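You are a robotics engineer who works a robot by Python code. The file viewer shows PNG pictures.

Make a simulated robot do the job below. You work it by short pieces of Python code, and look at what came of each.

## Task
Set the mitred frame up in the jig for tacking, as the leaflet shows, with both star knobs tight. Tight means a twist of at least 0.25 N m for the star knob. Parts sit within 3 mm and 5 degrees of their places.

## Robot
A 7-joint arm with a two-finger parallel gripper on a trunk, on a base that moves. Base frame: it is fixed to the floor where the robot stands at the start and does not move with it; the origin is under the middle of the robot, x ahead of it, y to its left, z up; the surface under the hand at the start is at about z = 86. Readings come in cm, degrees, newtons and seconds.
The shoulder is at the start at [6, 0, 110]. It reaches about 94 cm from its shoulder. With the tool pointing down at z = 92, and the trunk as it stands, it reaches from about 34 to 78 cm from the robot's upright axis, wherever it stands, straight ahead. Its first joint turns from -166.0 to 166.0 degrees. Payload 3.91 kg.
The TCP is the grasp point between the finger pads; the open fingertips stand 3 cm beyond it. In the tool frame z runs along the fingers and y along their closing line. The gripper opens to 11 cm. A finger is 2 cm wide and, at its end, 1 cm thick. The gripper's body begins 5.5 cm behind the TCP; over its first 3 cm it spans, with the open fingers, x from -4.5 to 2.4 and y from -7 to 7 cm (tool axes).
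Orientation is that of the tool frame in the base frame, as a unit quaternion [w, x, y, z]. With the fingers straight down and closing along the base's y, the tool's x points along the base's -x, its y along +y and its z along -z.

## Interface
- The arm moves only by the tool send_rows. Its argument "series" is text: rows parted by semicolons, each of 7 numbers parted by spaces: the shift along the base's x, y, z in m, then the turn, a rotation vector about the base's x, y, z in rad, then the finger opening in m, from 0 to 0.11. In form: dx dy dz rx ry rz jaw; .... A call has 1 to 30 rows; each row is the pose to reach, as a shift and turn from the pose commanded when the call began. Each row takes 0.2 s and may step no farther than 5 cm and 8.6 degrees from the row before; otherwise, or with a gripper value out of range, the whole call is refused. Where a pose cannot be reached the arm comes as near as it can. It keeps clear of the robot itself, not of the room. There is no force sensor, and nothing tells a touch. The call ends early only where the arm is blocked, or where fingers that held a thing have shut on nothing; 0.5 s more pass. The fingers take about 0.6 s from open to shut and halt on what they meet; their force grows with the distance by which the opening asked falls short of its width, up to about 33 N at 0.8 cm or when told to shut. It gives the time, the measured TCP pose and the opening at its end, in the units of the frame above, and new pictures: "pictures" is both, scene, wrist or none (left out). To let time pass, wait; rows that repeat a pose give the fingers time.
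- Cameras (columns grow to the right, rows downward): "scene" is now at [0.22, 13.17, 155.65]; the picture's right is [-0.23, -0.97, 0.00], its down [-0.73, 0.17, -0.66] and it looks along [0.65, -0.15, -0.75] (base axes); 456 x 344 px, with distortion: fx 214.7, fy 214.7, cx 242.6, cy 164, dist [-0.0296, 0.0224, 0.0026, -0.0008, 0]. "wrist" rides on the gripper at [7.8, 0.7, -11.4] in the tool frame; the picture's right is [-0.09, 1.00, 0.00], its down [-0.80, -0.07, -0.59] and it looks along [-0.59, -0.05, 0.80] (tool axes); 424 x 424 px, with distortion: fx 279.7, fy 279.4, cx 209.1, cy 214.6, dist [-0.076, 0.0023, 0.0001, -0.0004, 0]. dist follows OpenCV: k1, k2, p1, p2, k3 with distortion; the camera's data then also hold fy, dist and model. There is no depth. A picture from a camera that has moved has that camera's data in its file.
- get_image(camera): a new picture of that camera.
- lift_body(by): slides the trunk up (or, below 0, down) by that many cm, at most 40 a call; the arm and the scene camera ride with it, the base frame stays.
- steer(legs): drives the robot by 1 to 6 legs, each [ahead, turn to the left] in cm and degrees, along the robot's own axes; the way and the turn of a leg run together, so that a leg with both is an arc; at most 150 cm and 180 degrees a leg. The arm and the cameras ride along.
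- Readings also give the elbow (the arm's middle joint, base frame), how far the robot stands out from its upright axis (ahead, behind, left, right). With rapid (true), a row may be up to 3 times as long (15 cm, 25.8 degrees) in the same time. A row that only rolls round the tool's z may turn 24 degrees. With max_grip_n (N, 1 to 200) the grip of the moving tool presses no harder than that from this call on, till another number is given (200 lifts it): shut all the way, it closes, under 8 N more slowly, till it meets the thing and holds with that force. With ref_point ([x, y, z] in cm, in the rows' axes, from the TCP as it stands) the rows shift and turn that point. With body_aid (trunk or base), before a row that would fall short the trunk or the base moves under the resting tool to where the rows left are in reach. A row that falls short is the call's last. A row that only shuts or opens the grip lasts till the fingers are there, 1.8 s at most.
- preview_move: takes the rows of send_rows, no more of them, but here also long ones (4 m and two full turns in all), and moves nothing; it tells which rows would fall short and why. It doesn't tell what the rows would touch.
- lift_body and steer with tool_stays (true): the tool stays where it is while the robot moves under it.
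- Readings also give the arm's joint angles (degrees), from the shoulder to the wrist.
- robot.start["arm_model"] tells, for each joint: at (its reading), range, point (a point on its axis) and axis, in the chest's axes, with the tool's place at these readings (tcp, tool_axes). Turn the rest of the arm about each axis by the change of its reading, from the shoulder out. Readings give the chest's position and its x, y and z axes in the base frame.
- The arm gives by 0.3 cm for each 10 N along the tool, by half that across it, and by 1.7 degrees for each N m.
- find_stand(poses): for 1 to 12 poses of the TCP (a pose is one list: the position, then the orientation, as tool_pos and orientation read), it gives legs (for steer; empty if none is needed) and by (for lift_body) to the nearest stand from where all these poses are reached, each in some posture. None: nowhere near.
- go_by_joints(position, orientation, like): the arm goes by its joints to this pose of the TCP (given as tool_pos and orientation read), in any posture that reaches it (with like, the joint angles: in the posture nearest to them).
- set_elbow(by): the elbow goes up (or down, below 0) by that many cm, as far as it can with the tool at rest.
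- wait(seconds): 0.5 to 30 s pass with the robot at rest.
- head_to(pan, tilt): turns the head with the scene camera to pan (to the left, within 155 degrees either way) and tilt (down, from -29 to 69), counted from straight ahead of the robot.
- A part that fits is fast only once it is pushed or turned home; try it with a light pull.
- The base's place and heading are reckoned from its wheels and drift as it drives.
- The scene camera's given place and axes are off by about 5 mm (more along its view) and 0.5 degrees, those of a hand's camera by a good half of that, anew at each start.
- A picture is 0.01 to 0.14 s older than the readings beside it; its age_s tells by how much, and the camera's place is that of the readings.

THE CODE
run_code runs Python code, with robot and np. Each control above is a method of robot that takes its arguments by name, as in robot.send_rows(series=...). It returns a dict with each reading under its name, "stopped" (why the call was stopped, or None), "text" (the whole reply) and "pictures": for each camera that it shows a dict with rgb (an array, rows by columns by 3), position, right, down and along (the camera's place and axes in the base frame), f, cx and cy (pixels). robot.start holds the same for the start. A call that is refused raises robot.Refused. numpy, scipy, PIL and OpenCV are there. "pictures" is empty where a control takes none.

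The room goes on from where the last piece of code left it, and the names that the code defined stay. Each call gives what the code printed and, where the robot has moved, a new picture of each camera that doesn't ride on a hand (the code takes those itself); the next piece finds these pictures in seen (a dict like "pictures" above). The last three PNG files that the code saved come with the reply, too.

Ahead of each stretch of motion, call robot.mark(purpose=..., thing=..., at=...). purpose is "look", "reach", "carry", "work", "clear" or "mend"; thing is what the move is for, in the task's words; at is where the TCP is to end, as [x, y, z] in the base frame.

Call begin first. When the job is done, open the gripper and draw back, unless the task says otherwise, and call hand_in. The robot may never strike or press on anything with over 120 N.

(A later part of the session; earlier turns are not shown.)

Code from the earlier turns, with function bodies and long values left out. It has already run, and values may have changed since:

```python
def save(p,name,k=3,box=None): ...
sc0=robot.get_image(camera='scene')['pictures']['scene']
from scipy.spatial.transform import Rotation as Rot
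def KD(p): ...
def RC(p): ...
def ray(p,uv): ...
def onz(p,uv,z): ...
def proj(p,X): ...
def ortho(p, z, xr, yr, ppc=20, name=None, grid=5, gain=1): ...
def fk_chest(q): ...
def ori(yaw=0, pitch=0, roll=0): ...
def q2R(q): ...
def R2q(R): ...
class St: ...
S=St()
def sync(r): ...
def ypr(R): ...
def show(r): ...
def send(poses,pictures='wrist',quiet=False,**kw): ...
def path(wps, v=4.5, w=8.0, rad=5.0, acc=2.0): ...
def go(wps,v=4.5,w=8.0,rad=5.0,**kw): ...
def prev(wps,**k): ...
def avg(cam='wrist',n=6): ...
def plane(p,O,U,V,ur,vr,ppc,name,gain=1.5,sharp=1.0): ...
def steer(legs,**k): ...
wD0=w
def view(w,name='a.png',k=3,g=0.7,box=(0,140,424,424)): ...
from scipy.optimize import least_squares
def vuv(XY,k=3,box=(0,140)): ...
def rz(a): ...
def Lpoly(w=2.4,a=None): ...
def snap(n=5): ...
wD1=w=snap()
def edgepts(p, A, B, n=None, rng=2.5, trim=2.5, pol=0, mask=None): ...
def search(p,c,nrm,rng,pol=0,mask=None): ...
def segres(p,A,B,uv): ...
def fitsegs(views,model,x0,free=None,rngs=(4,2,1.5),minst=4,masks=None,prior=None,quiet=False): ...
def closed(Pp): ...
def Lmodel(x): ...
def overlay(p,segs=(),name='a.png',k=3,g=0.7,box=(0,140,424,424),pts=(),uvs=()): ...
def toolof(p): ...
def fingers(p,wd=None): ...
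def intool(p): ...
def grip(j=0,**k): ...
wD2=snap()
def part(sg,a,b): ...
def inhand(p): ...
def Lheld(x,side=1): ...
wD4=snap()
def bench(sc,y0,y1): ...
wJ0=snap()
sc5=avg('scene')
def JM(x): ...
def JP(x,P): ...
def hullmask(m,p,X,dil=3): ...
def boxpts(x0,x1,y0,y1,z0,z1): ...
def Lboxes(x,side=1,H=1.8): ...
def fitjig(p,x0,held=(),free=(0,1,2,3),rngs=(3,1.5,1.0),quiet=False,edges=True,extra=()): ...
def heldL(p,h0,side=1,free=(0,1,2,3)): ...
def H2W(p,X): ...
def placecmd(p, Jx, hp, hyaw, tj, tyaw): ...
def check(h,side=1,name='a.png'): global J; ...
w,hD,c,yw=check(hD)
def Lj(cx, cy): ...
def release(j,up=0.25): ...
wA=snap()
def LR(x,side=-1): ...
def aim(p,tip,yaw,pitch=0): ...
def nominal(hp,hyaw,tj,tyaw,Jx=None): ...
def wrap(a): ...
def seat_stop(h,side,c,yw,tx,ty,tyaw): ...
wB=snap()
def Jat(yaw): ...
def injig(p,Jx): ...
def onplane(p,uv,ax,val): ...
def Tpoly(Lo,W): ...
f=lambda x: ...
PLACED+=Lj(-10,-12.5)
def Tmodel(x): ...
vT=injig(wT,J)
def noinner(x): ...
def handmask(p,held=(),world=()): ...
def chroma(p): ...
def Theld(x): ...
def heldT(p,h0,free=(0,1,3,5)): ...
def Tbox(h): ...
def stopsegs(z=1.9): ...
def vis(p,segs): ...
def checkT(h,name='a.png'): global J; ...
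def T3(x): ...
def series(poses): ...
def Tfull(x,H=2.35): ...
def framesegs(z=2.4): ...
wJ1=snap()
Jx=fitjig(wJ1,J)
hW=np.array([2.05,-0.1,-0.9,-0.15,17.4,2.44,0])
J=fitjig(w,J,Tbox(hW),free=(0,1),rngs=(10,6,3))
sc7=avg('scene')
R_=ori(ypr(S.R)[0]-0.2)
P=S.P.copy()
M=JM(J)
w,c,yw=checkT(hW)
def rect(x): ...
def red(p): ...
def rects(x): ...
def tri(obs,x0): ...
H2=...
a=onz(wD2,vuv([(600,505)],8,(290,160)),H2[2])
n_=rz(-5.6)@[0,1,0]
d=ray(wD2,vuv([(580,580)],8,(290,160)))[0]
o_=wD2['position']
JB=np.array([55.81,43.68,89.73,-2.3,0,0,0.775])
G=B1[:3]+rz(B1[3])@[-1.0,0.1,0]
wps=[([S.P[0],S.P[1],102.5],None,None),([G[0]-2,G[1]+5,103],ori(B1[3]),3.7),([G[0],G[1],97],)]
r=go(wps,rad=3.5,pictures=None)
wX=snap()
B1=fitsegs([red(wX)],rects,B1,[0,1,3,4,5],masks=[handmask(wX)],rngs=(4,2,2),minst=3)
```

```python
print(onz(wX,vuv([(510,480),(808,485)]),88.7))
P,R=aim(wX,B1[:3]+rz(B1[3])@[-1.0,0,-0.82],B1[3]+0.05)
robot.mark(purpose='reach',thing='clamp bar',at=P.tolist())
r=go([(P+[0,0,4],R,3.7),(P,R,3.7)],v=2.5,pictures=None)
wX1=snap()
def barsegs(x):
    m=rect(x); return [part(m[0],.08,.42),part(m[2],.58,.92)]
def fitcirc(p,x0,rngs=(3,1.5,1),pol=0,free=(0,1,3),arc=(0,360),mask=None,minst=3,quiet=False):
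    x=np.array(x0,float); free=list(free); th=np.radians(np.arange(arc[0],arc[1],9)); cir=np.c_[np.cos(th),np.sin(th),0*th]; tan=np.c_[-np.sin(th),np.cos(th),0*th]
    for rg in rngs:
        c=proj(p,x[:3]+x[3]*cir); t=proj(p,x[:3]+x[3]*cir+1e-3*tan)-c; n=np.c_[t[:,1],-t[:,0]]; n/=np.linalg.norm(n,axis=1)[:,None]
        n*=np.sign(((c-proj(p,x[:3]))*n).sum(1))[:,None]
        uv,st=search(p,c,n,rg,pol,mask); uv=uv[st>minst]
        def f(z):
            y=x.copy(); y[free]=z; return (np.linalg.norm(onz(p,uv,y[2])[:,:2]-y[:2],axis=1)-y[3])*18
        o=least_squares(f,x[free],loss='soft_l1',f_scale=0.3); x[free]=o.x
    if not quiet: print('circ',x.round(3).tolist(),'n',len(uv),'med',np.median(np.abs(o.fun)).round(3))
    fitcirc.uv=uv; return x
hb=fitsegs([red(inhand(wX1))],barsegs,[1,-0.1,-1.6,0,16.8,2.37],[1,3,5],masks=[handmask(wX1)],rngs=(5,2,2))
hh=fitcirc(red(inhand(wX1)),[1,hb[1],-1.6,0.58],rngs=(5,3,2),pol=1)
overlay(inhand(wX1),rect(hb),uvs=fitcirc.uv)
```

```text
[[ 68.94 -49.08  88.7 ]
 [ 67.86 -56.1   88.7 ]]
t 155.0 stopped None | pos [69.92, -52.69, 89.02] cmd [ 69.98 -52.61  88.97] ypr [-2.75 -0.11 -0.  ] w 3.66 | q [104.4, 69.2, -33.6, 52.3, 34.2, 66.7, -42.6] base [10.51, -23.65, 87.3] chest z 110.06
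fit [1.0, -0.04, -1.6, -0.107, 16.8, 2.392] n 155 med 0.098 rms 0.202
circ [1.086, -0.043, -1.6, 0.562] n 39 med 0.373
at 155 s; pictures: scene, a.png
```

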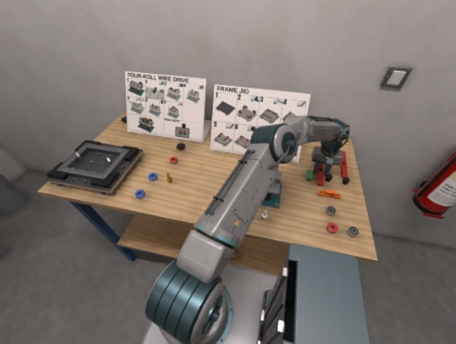

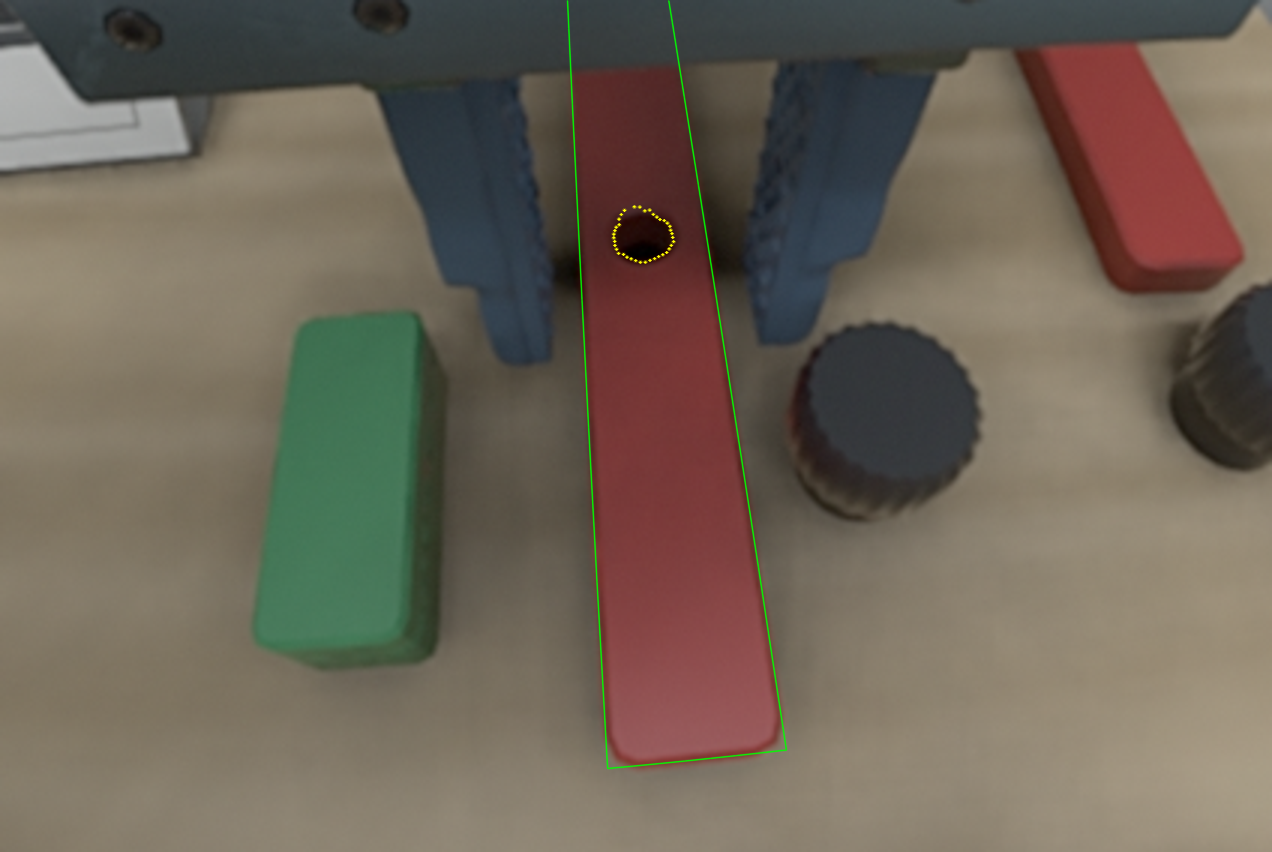

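```python
r=grip(0); wX2=snap()
def heldbar(p):
    q=inhand(p); m=[handmask(p)]
    hb=fitsegs([red(q)],lambda x:barsegs(x)+[part(rect(x)[3],.2,.8)],[1,-0.1,-1.6,0,16.8,2.37],[0,1,3,5],masks=m,rngs=(5,2,2))
    hh=fitcirc(q,[hb[0],hb[1],-1.6,0.56],rngs=(4,2,1.5),pol=1,minst=1.5)
    overlay(q,rect(hb),'b.png',8,box=(160,180,270,260),uvs=fitcirc.uv); return hb,hh
hb,hh=heldbar(wX2); assert 2.1<r['width']<2.6
J=JB.copy(); P,R=nominal(hb[:3],hb[3],[0,-7.5,6.9],0,J); print(P,ypr(R))
robot.mark(purpose='carry',thing='clamp bar',at=(P-[0,0,3.4]).tolist())
wps=[(S.P+[0,0,4],None,0),([S.P[0]-1,S.P[1],103.5],None,0),([P[0]-2,P[1]-10,102.5],R),([P[0],P[1],101],R),(P,R)]
assert 'every row' in prev(wps,rad=3)['text']
r=go(wps,rad=3,pictures=None)
def Bbox(h): return [boxpts(-8.45,8.45,-1.22,1.22,-1,0)@rz(h[3]).T+h[:3]]
def checkB(h,name='a.png'):
    global J
    w=snap(); J=fitjig(w,J,Bbox(h)); c=(H2W(w,h[:3])-J[:3])@JM(J); yw=wrap(ypr(toolof(w)[1])[0]+h[3]-J[3])
    print('bar in jig',c.round(3).tolist(),'yaw %.2f'%yw,'tool ypr',ypr(toolof(w)[1]))
    overlay(w,[(H2W(w,a),H2W(w,b)) for a,b in rect(h)],name,uvs=fitjig.uv); return w,c,yw
w,c,yw=checkB(hb); hb2,hh2=heldbar(w)
```

```text
t 155.6 stopped None | pos [69.9, -52.58, 89.05] cmd [ 69.98 -52.61  88.97] ypr [-2.75 -0.11 -0.  ] w 2.37 | q [104.3, 69.1, -33.6, 52.5, 34.2, 66.6, -42.6] base [10.51, -23.65, 87.3] chest z 110.06
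fit [0.955, -0.107, -1.6, -0.054, 16.8, 2.395] n 146 med 0.094 rms 0.201
circ [1.113, -0.124, -1.6, 0.662] n 34 med 0.146
[54.56 36.33 98.23] [-2.25 -0.    0.  ]
26 every row is in reach
t 161.2 stopped None | pos [54.57, 36.4, 98.28] cmd [54.56 36.33 98.23] ypr [-2.52 -0.11 -0.  ] w 2.37 | q [24.7, 64.2, -33.4, 45.4, 30.7, 76.7, 41.4] base [10.51, -23.65, 87.3] chest z 110.08
jig [55.884, 43.685, 89.704, -2.419, 0.0, 0.0, 0.775] holes 9 n 151 med 0.225
bar in jig [-0.008, -7.338, 6.94] yaw -0.00 tool ypr [-2.37 -0.16  0.09]
fit [0.965, -0.118, -1.6, -0.204, 16.8, 2.413] n 145 med 0.093 rms 0.134
circ [1.082, -0.099, -1.6, 0.658] n 25 med 0.284
at 161 s; pictures: scene, a.png, b.png
```

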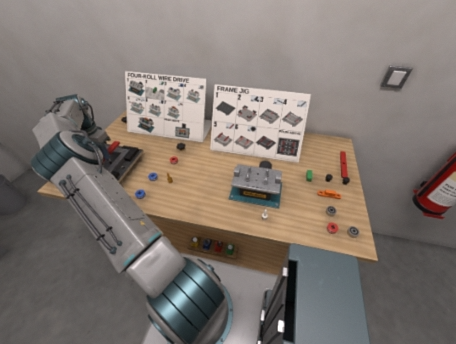

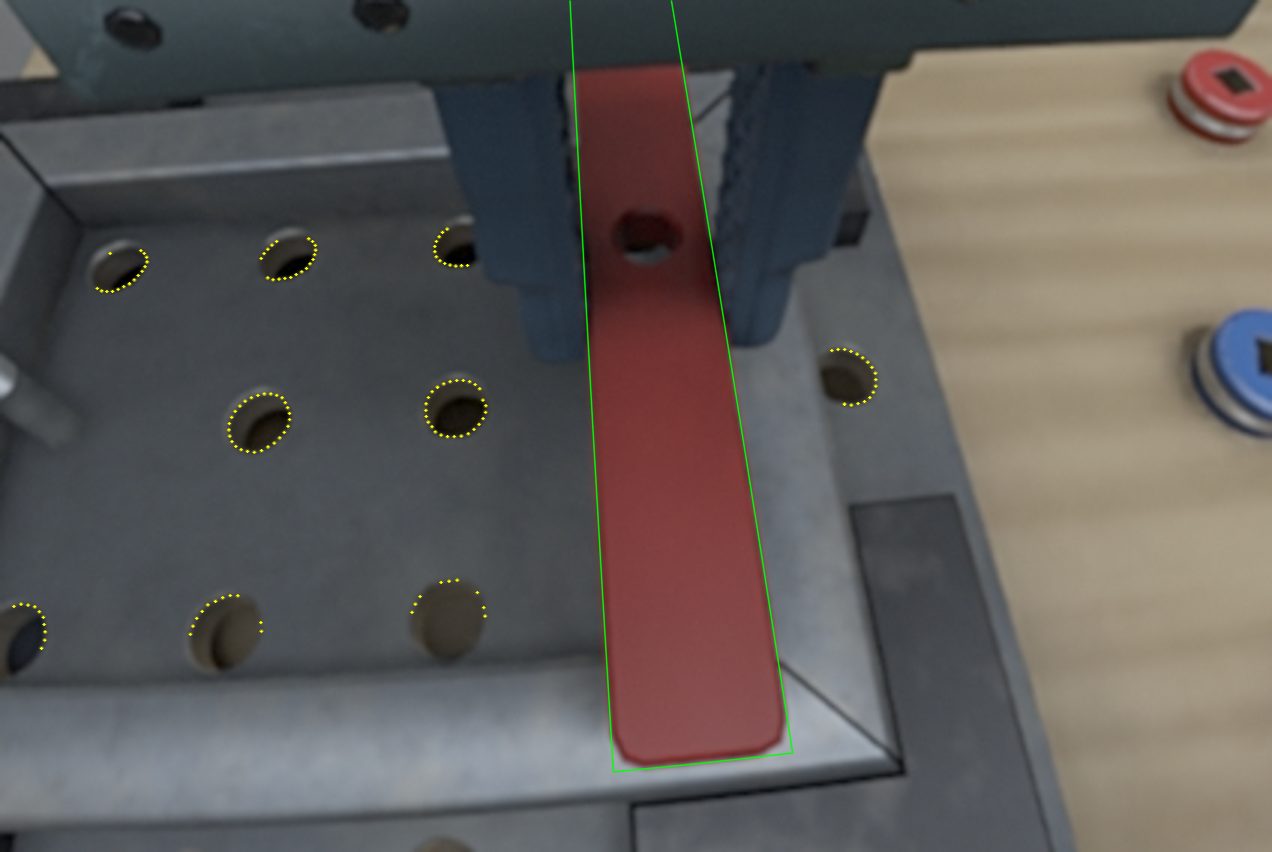

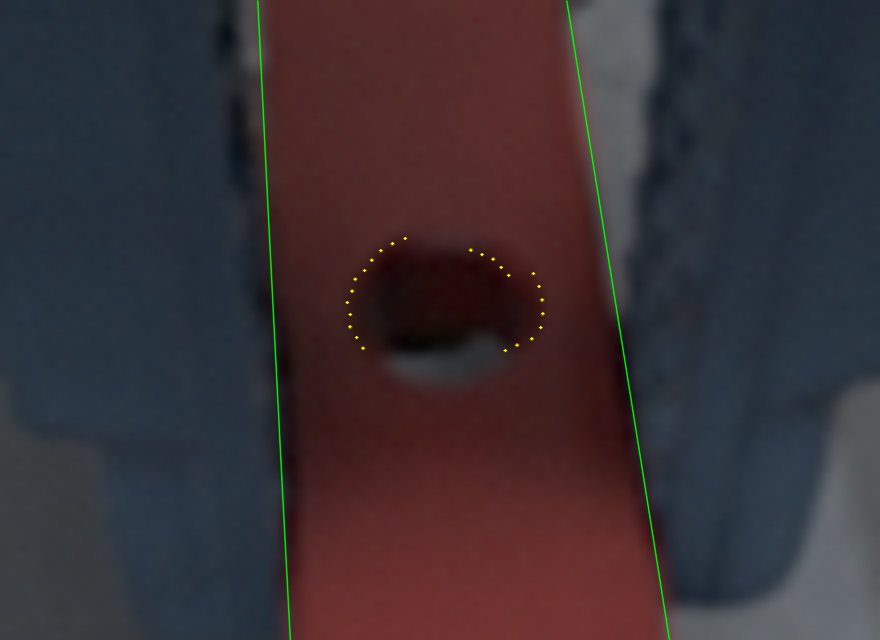

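```python
qJ1=injig(wJ1,Jx)
fitcirc(qJ1,[0,7.5,5.08,0.45],rngs=(2,1.5),arc=(-100,100)); fitcirc(qJ1,[0,-7.5,5.08,0.45],rngs=(2,1.5),arc=(-160,40))
fitcirc(vT,[0,-7.5,5.08,0.45],rngs=(2,1.5),arc=(-50,140))
hb[0]=1.02
r=go([(S.P+JM(J)@[-0.08,-0.15,-0.6],None,0)],v=1,pictures=None)
w,c,yw=checkB(hb); view(w,'b.png',8,box=(160,180,270,260))
```

```text
circ [0.015, 7.497, 5.08, 0.432] n 23 med 0.145
circ [0.03, -7.565, 5.08, 0.415] n 23 med 0.071
circ [0.054, -7.452, 5.08, 0.426] n 22 med 0.115
t 162.1 stopped None | pos [54.47, 36.35, 97.75] cmd [54.47 36.18 97.63] ypr [-2.29 -0.12  0.23] w 2.37 | q [24.4, 64.1, -33.3, 46.7, 30.8, 75.6, 41.0] base [10.51, -23.65, 87.3] chest z 110.08
jig [55.799, 43.65, 89.798, -2.538, 0.0, 0.0, 0.775] holes 8 n 140 med 0.206
bar in jig [0.003, -7.508, 6.33] yaw 0.11 tool ypr [-2.37 -0.13  0.13]
at 162 s; pictures: scene, a.png, b.png
```

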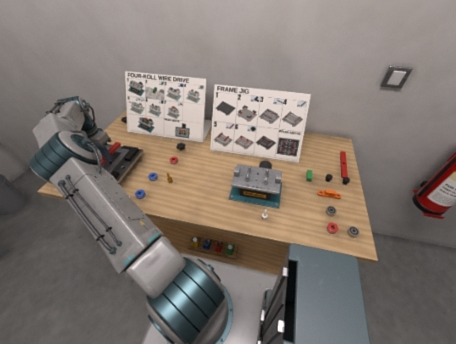

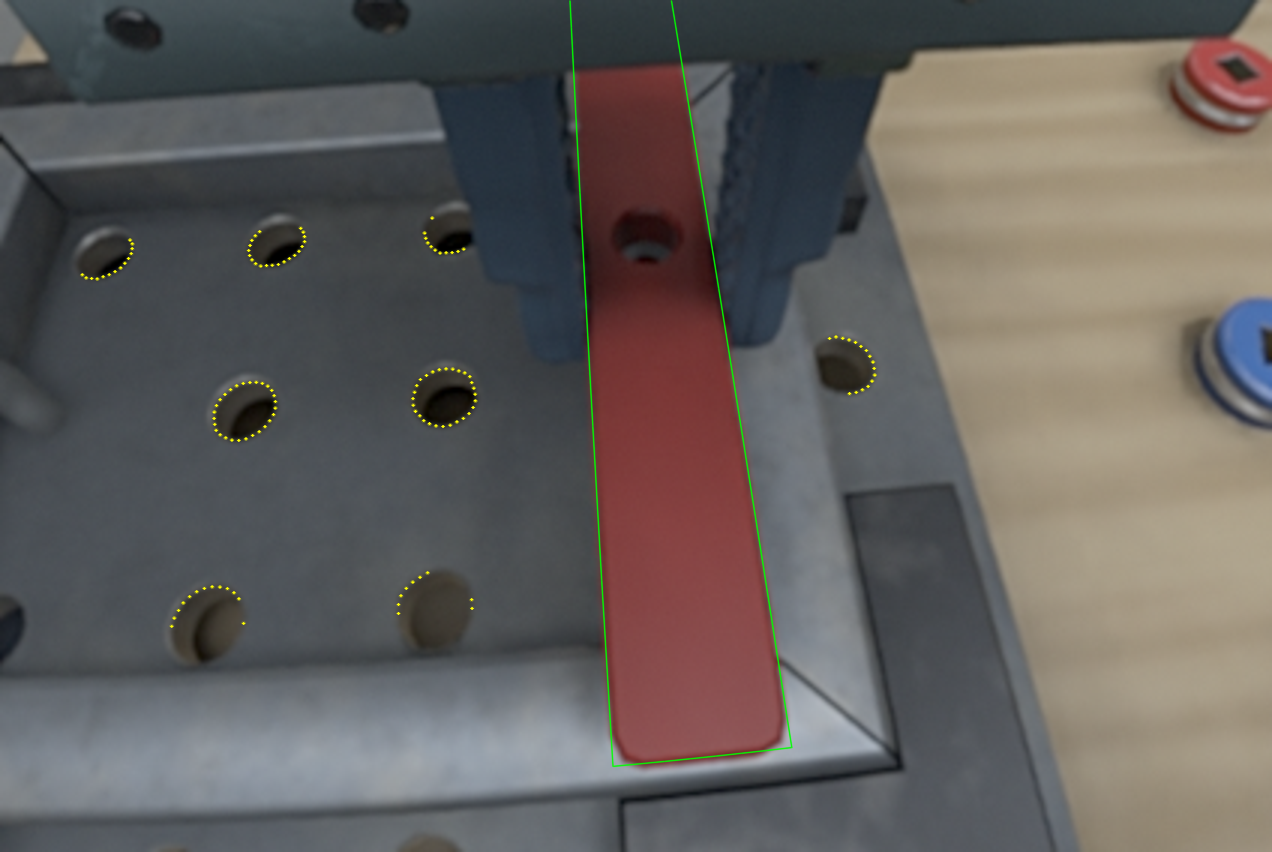

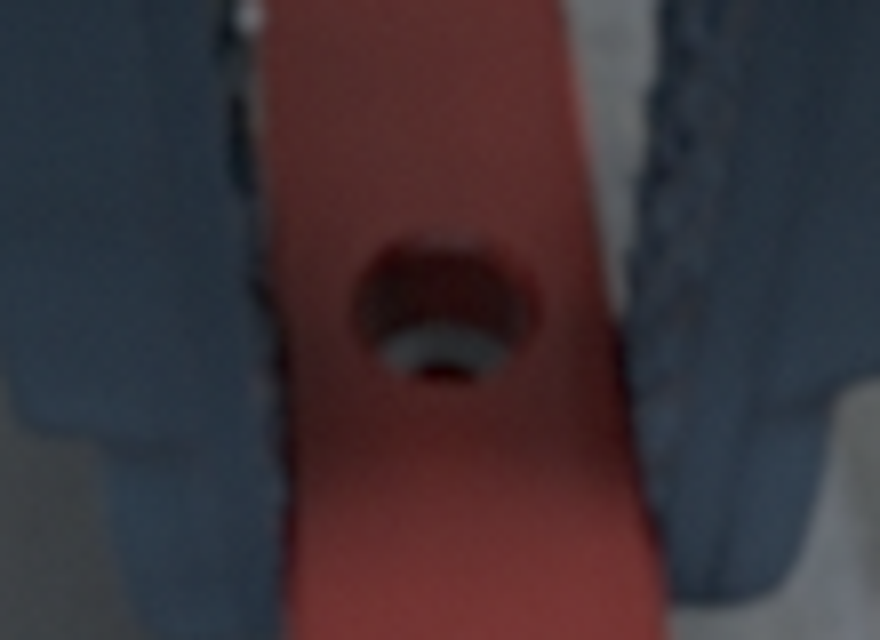

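```python
def seat_bar(h,c,ty):
    P=S.P.copy()+0.8*JM(J)@[-c[0],ty-c[1],0]; z0=c[2]
    send([(P+[0,0,-d],S.R,0) for d in(0.1,0.35,0.65,0.9)],pictures=None)
    w,c,yw=checkB(h); view(w,'b.png',8,box=(160,180,270,260))
    if z0-c[2]<0.75: print('held up'); return w,c,yw
    go([(S.P+[0,0,3.45-c[2]-0.2],None,0)],v=0.6,pictures=None)
    return checkB(h)
w,c,yw=seat_bar(hb,c,-7.5)
```

```text
t 163.2 stopped None | pos [54.44, 36.26, 96.81] cmd [54.47 36.19 96.73] ypr [-2.41  0.11  0.12] w 2.37 | q [24.2, 64.4, -33.1, 47.7, 30.8, 74.3, 40.7] base [10.51, -23.64, 87.3] chest z 110.08
jig [55.837, 43.609, 89.736, -2.507, 0.0, 0.0, 0.775] holes 8 n 143 med 0.166
bar in jig [-0.01, -7.593, 5.412] yaw 0.06 tool ypr [-2.39 -0.06  0.17]
t 164.5 stopped None | pos [54.4, 36.13, 94.94] cmd [54.47 36.19 94.57] ypr [-2.41  0.11  0.12] w 2.38 | q [24.3, 65.6, -32.6, 48.4, 31.1, 72.5, 40.5] base [10.51, -23.65, 87.3] chest z 110.09
jig [55.846, 43.607, 89.76, -2.372, 0.0, 0.0, 0.775] holes 8 n 143 med 0.188
bar in jig [-0.044, -7.586, 3.549] yaw -0.07 tool ypr [-2.39  0.    0.11]
at 165 s; pictures: scene, b.png, a.png
```

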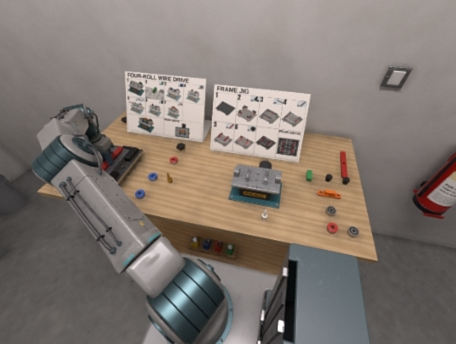

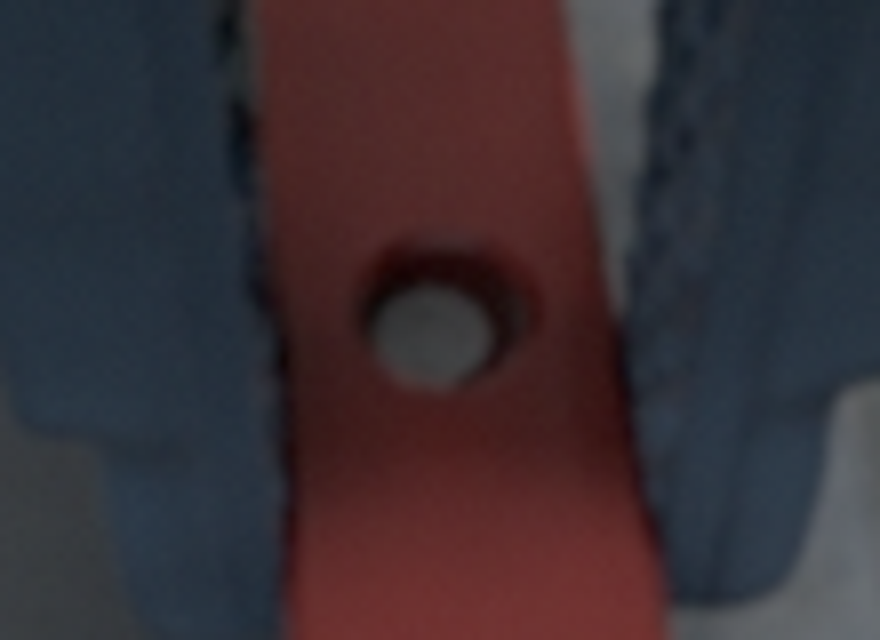

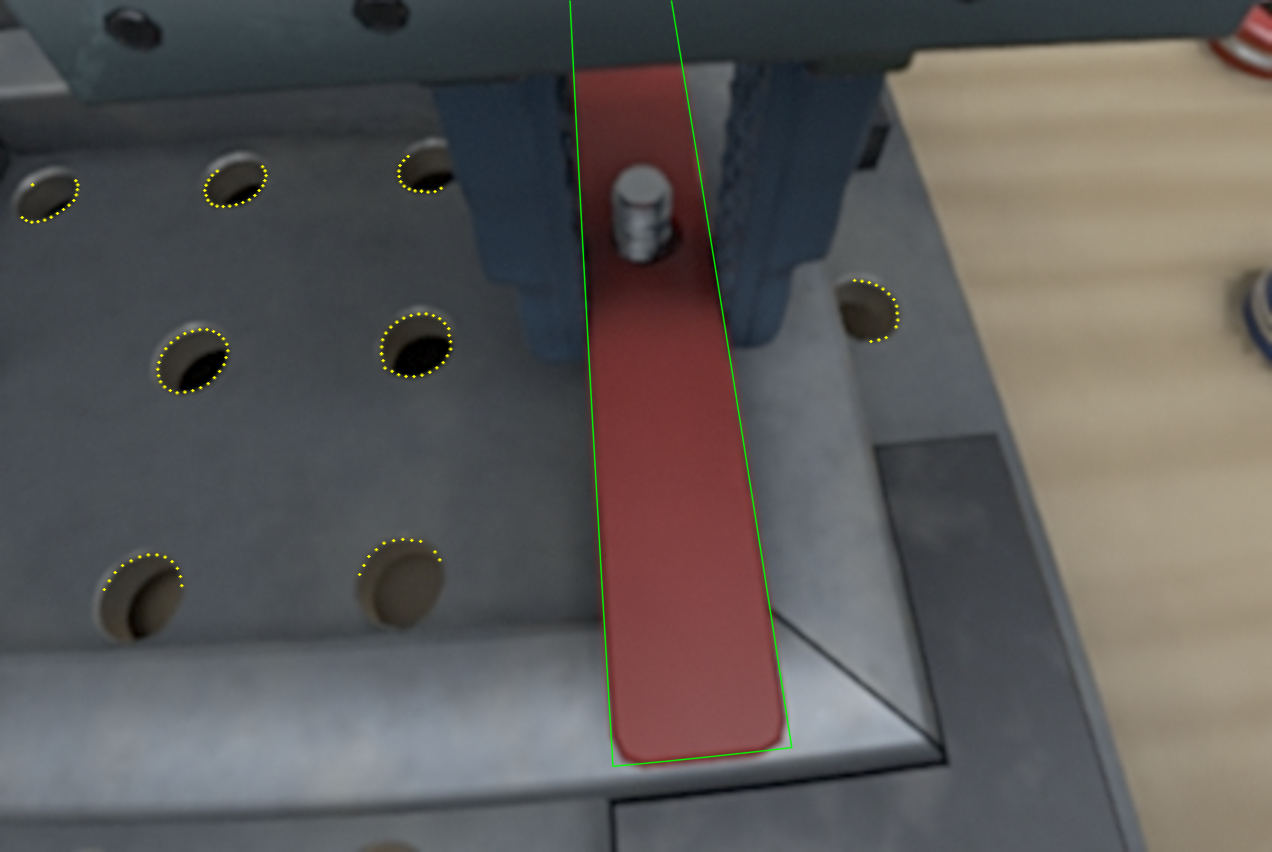

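```python
robot.mark(purpose='clear',thing='clamp bar',at=[S.P[0],S.P[1],103])
Pn=S.P+JM(J)@[0.02,0.05,0.25]; send([(Pn,S.R,0),(Pn,S.R,3.9)],pictures=None); PLACED.append(boxpts(-8.45,8.45,-8.75,-6.3,2.5,3.6))
go([([S.P[0],S.P[1],98],None,None),([S.P[0]-2,S.P[1]-4,103],)],rad=2,pictures=None)
B2=np.r_[onz(wX,vuv([(964,177)]),87.5),-6.0,16.8,2.38]; G=B2[:3]+rz(B2[3])@[-1.0,0.1,0]; print(B2)
robot.mark(purpose='reach',thing='clamp bar',at=[G[0],G[1],89.1])
wJ2=snap(); view(wJ2,'b.png')
r=steer([[-32,0]])
wps=[([G[0]-2,G[1]+5,103],ori(B2[3]),3.9),([G[0],G[1],97],)]
assert 'every row' in prev(wps,rad=3.5)['text']
r=go(wps,rad=3.5,pictures=None)
wY=snap()
B2=fitsegs([red(wY)],rects,B2,[0,1,3],masks=[handmask(wY)],rngs=(12,8,4),minst=3)
B2=fitsegs([red(wY)],rects,B2,[0,1,3,4,5],masks=[handmask(wY)],rngs=(4,2,2),minst=3)
overlay(wY,rect(B2),pts=[B2[:3]]); print(r['elbow'])
```

```text
t 165.8 stopped None | pos [54.22, 36.51, 94.96] cmd [54.49 36.24 94.82] ypr [-2.29 -0.    0.11] w 3.85 | q [24.3, 65.7, -32.6, 48.2, 31.1, 72.6, 40.6] base [10.51, -23.65, 87.3] chest z 110.08
t 167.1 stopped None | pos [52.59, 32.31, 103.01] cmd [ 52.49  32.24 103.  ] ypr [-2.41 -0.    0.11] w 3.85 | q [20.2, 53.1, -36.0, 61.9, 29.6, 73.2, 36.8] base [10.51, -23.64, 87.3] chest z 109.99
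[ 77.21 -63.88  87.5   -6.    16.8    2.38]
t 169.4 stopped None | pos [50.78, 0.47, 103.06] cmd [ 50.78   0.47 103.06] ypr [-2.29 -0.    0.11] w 3.85 | q [20.2, 53.1, -36.1, 61.8, 29.5, 73.4, 36.9] base [8.88, -55.73, 87.4] chest z 110.05
stands out [63.4, 25.0, 25.8, 45.0]
18 every row is in reach
t 173.5 stopped None | pos [76.38, -63.74, 96.83] cmd [ 76.22 -63.67  97.  ] ypr [-6.19 -0.11 -0.01] w 3.85 | q [86.0, 63.0, -33.8, 51.1, 31.2, 73.0, -19.2] base [8.88, -55.74, 87.4] chest z 110.07
fit [76.855, -63.858, 87.5, -6.124, 16.8, 2.38] n 282 med 0.101 rms 0.223
fit [76.818, -63.854, 87.5, -6.12, 16.706, 2.364] n 279 med 0.095 rms 0.146
[44.15, -50.69, 124.39]
at 173 s; pictures: scene, b.png, a.png
```

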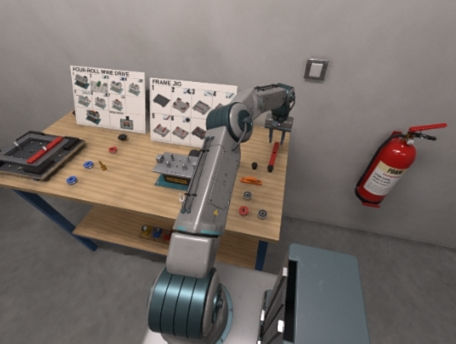

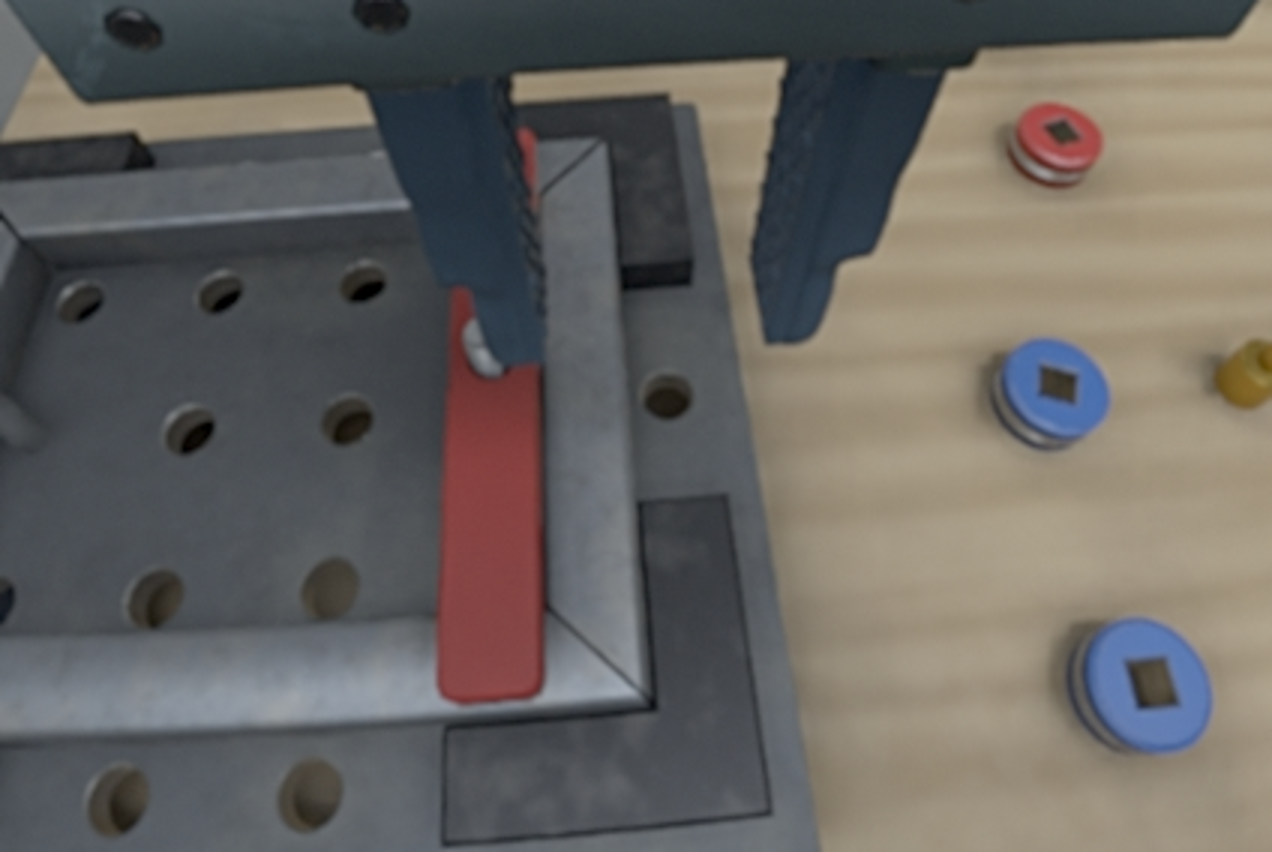

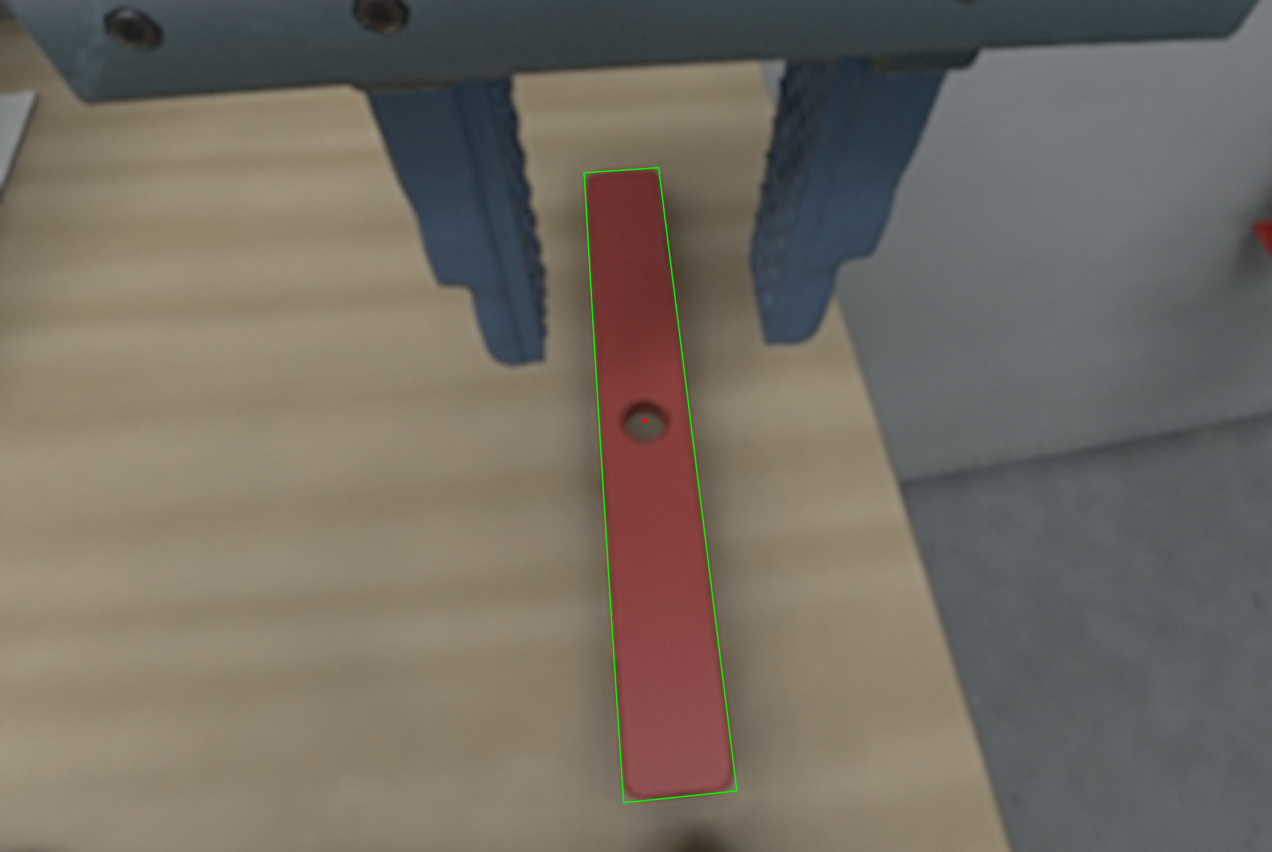

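```python
B2[4:6]=16.8,2.375; B2=fitsegs([red(wY)],rects,B2,[0,1,2,3],masks=[handmask(wY)],rngs=(2,2),minst=3)
P,R=aim(wY,B2[:3]+rz(B2[3])@[-1.0,0,-0.80],B2[3]+0.05)
robot.mark(purpose='reach',thing='clamp bar',at=P.tolist())
pt=path([(P+[0,0,4],R,3.9),(P,R,3.9)],v=2.5); r=send(pt+[(P,R,0)],pictures=None)
wY2=snap(); hb,hh=heldbar(wY2); assert 2.1<r['width']<2.6
K1=tri([(wB,vuv([(1042,270)])[0]),(sc5,(820.5/3-.33,480/3-.33)),(sc0,(205.4,143))],[74,13,89])
K2=tri([(wJ0,vuv([(1050,96)])[0]),(sc5,(603/3-.33,388.5/3-.33)),(sc0,(121.3,133.8))],[90,52,89])
for z in(88.5,89,89.5): print(z,onz(wB,vuv([(1042,270)]),z),onz(wJ0,vuv([(1050,96)]),z))
print('leaflet corner',onz(wA,vuv([(565,280)]),86.5),onz(wJ0,vuv([(927,222)]),86.7))
lc=onz(wA,vuv([(565,280)]),86.5); print(onplane(wJ0,vuv([(1160,43)]),1,lc[1]-0.1))
view(wB,'a.png',9,box=(305,195,385,275),g=0.5); view(wJ0,'c.png',12,box=(320,150,380,200),g=0.5)
```

```text
fit [76.863, -63.863, 87.386, -6.121, 16.8, 2.375] n 279 med 0.095 rms 0.146
t 175.6 stopped None | pos [75.85, -63.66, 89.11] cmd [ 75.8  -63.58  89.21] ypr [-6.19  0.01 -0.11] w 2.38 | q [84.9, 67.9, -34.0, 55.2, 34.7, 65.4, -21.6] base [8.88, -55.74, 87.4] chest z 110.04
fit [1.098, -0.104, -1.6, -0.085, 16.8, 2.38] n 139 med 0.094 rms 0.146
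circ [1.163, -0.133, -1.6, 0.644] n 35 med 0.193
tri [73.74 13.14 89.38] 0.78
tri [89.84 51.69 89.04] 0.45
88.5 [74.05 12.45 88.5 ] [90.27 52.16 88.5 ]
89 [73.88 12.84 89.  ] [89.87 51.72 89.  ]
89.5 [73.71 13.22 89.5 ] [89.47 51.29 89.5 ]
leaflet corner [82.16 46.35 86.5 ] [82.09 46.44 86.7 ]
[[88.43 46.25 97.83]]
at 176 s; pictures: scene, b.png, a.png, c.png
```

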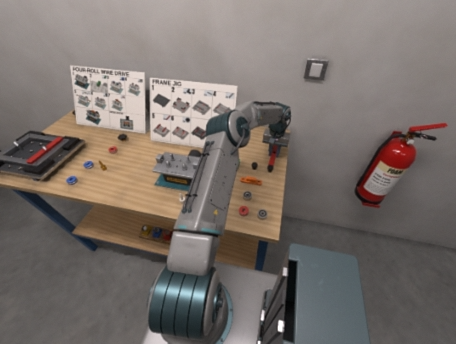

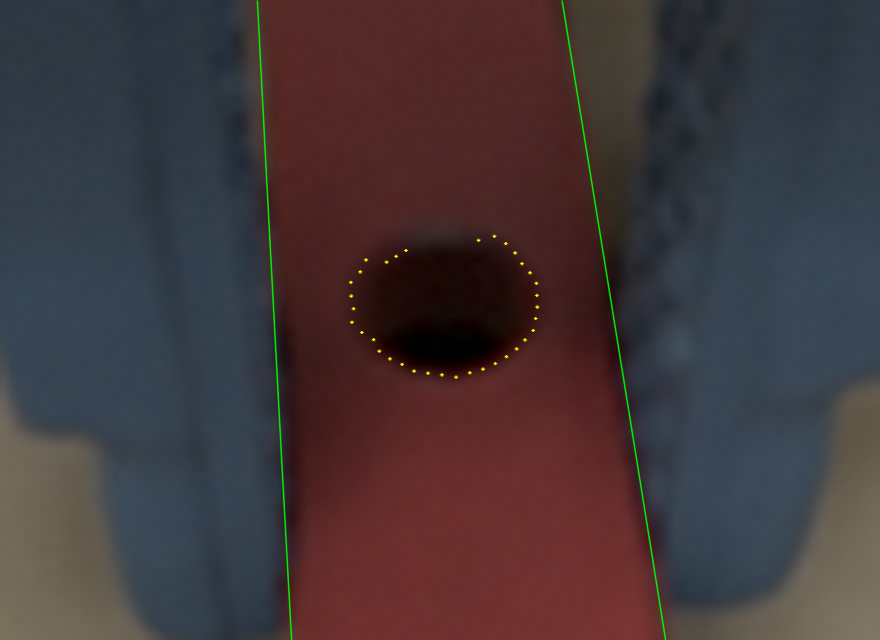

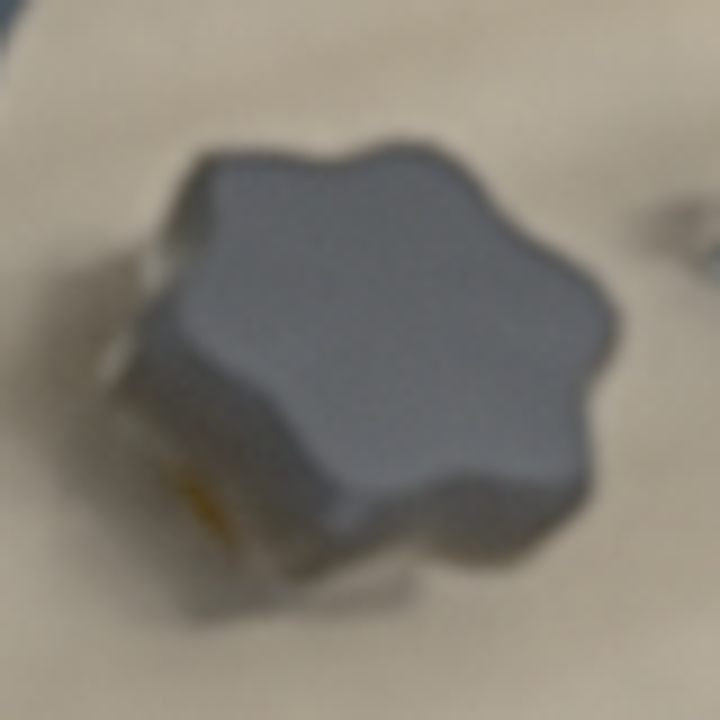

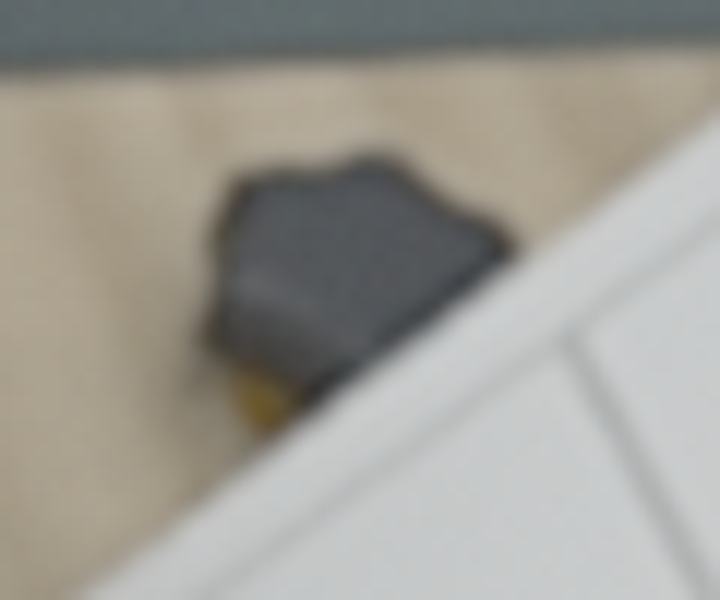

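```python
def starpts(x,th):
    # x: cx,cy,z,phase(deg),Rmean,a1,a2,tiltY,tiltX
    rr=x[4]+x[5]*np.cos(6*th)+x[6]*np.cos(12*th); a=th+np.radians(x[3])
    return np.c_[rr*np.cos(a),rr*np.sin(a),0*a]@Rot.from_euler('YX',[x[7],x[8]],degrees=True).as_matrix().T+x[:3]
def fitstar(views,x0,free=(0,1,3),rngs=(4,2,1.5),masks=None,far=True,minst=2.5,quiet=False):
    x=np.array(x0,float); free=list(free); th=np.radians(np.arange(0,360,3.))
    for rg in rngs:
        obs=[]
        for vi,p in enumerate(views):
            X=starpts(x,th); c=proj(p,X); t=proj(p,starpts(x,th+1e-3))-c; n=np.c_[t[:,1],-t[:,0]]; n/=np.linalg.norm(n,axis=1)[:,None]
            n*=np.sign(((c-proj(p,x[:3]))*n).sum(1))[:,None]
            k=((proj(p,X-[0,0,1.5])-c)*n).sum(1)<0.3 if far else np.ones(len(c),bool)
            uv,st=search(p,c[k],n[k],rg,0,None if masks is None else masks[vi]); obs.append(uv[st>minst])
        def f(z):
            y=x.copy(); y[free]=z; M=Rot.from_euler('YX',[y[7],y[8]],degrees=True).as_matrix(); out=[]
            for p,uv in zip(views,obs):
                ol=(p['position']-y[:3])@M; dl=ray(p,uv)@M; tt=-ol[2]/dl[:,2]; Q=ol+dl*tt[:,None]
                a=np.arctan2(Q[:,1],Q[:,0])-np.radians(y[3]); out.append((np.hypot(Q[:,0],Q[:,1])-y[4]-y[5]*np.cos(6*a)-y[6]*np.cos(12*a))*p['f']/tt)
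            return np.concatenate(out)
        o=least_squares(f,x[free],loss='soft_l1',f_scale=0.3); x[free]=o.x
    if not quiet: print('star',x.round(3).tolist(),'n',len(o.fun),'med',np.median(np.abs(o.fun)).round(3))
    fitstar.uv=obs; return x
def starsegs(x,dz=0): return closed(starpts(x,np.radians(np.arange(0,360,7.5)))-[0,0,dz])
a=onz(wB,vuv([(612,320),(410,145),(205,158),(180,310),(365,490),(580,475)],9,(305,195)),89.3); cc=a.mean(0); print(cc,np.linalg.norm(a-cc,axis=1),np.degrees(np.arctan2((a-cc)[:,1],(a-cc)[:,0]))%60)
ph=np.median(np.degrees(np.arctan2((a-cc)[:,1],(a-cc)[:,0]))%60)
k1=fitstar([wB],[cc[0],cc[1],89.3,ph,1.82,0.15,0,0,0],free=(0,1,3,4,5,6),far=False)
a=onz(wJ0,vuv([(255,168),(378,155),(508,245)],12,(320,150)),89.3); print(a,np.degrees(np.arctan2((a[0]-a[2])[1],(a[0]-a[2])[0]))+30)
ph2=(np.degrees(np.arctan2((a[0]-a[2])[1],(a[0]-a[2])[0]))+30)%60
k2=np.r_[a[0]+a[2]-a[1],ph2,k1[4:]]; print(k2)
overlay(wB,starsegs(k1)+starsegs(k1,1.4),'a.png',9,box=(305,195,385,275),g=0.5); overlay(wJ0,starsegs(k2),'c.png',12,box=(320,150,380,200),g=0.5)
save(sc5,'b.png',10,(190,70,270,160))
```

```text
[73.78 12.97 89.3 ] [1.93 1.87 2.02 1.82 1.83 1.95] [ 3.01 14.73 13.42  5.09 13.56 12.  ]
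star [73.795, 12.884, 89.3, 9.71, 1.751, 0.159, 0.005, 0.0, 0.0] n 104 med 0.113
[[88.95 53.27 89.3 ]
 [90.7  53.32 89.3 ]
 [91.72 51.59 89.3 ]] 178.70412079571588
[89.97 51.54 89.3  58.7   1.75  0.16  0.    0.    0.  ]
at 176 s; pictures: a.png, c.png, b.png
```

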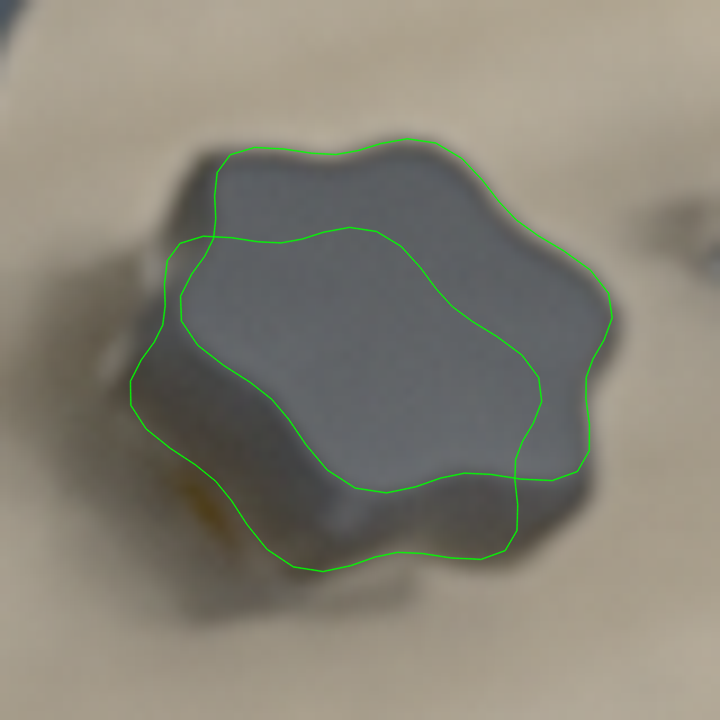

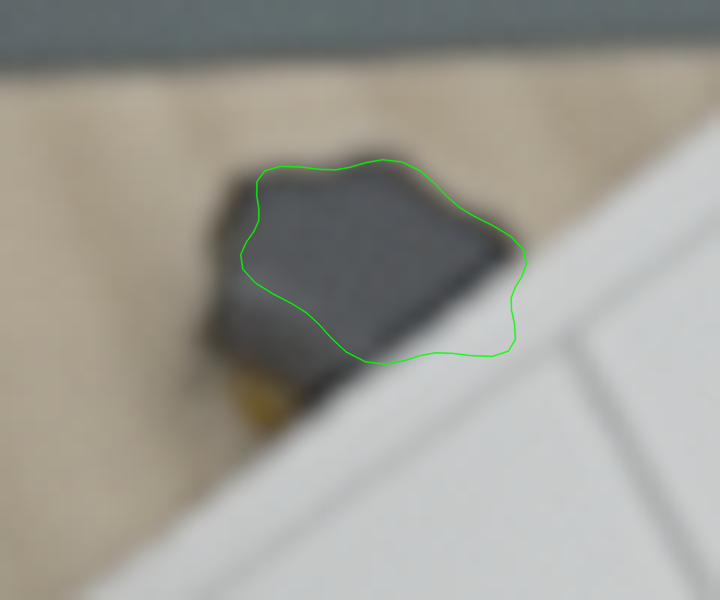

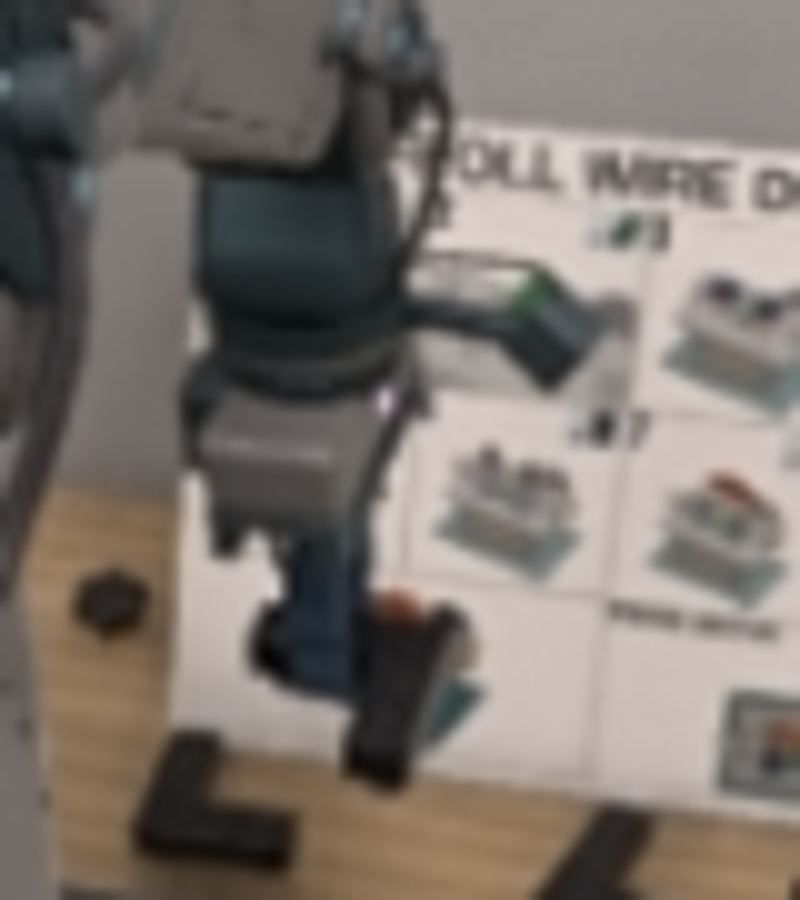

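```python
robot.mark(purpose='carry',thing='clamp bar',at=[54.8,51.4,94.8])
wps=[(S.P+[0,0,5],None,0),([S.P[0]-4,S.P[1]+1,101],None,0),([47.9,-49.5,104],ori(-1.1),0)]
assert 'every row' in prev(wps,rad=3.5)['text']
r=go(wps,rad=3.5,pictures=None)
r=steer([[15,-1.3],[87,0]])
sc8=avg('scene'); bench(sc8,-10,20)
hb[0]=1.12
w=snap(); view(w,'b.png'); J=fitjig(w,JB,Bbox(hb),free=(0,1),rngs=(14,10,6,3))
w,c,yw=checkB(hb)
```

```text
11 every row is in reach
t 178.3 stopped None | pos [47.93, -49.49, 103.96] cmd [ 47.9 -49.5 104. ] ypr [-1.03 -0.    0.  ] w 2.38 | q [46.6, 15.9, -46.3, 123.1, 15.8, 46.7, -14.1] base [8.88, -55.74, 87.4] chest z 110.05
t 183.9 stopped None | pos [54.66, 51.96, 104.11] cmd [ 54.66  51.96 104.11] ypr [-2.29  0.11  0.  ] w 2.38 | q [46.6, 15.9, -46.3, 123.1, 15.8, 46.7, -14.2] base [15.47, 46.83, 86.2] chest z 110.03
stands out [25.0, 25.5, 25.8, 44.2]
bench edge off by -0.69 at y -10 20
jig [56.254, 43.92, 89.73, -2.3, 0.0, 0.0, 0.775] holes 10 n 201 med 0.532
jig [56.242, 43.856, 89.678, -3.04, 0.0, 0.0, 0.775] holes 9 n 189 med 0.285
bar in jig [-0.897, 7.992, 12.717] yaw 0.59 tool ypr [-2.37  0.1   0.04]
at 184 s; pictures: scene, b.png, a.png
```

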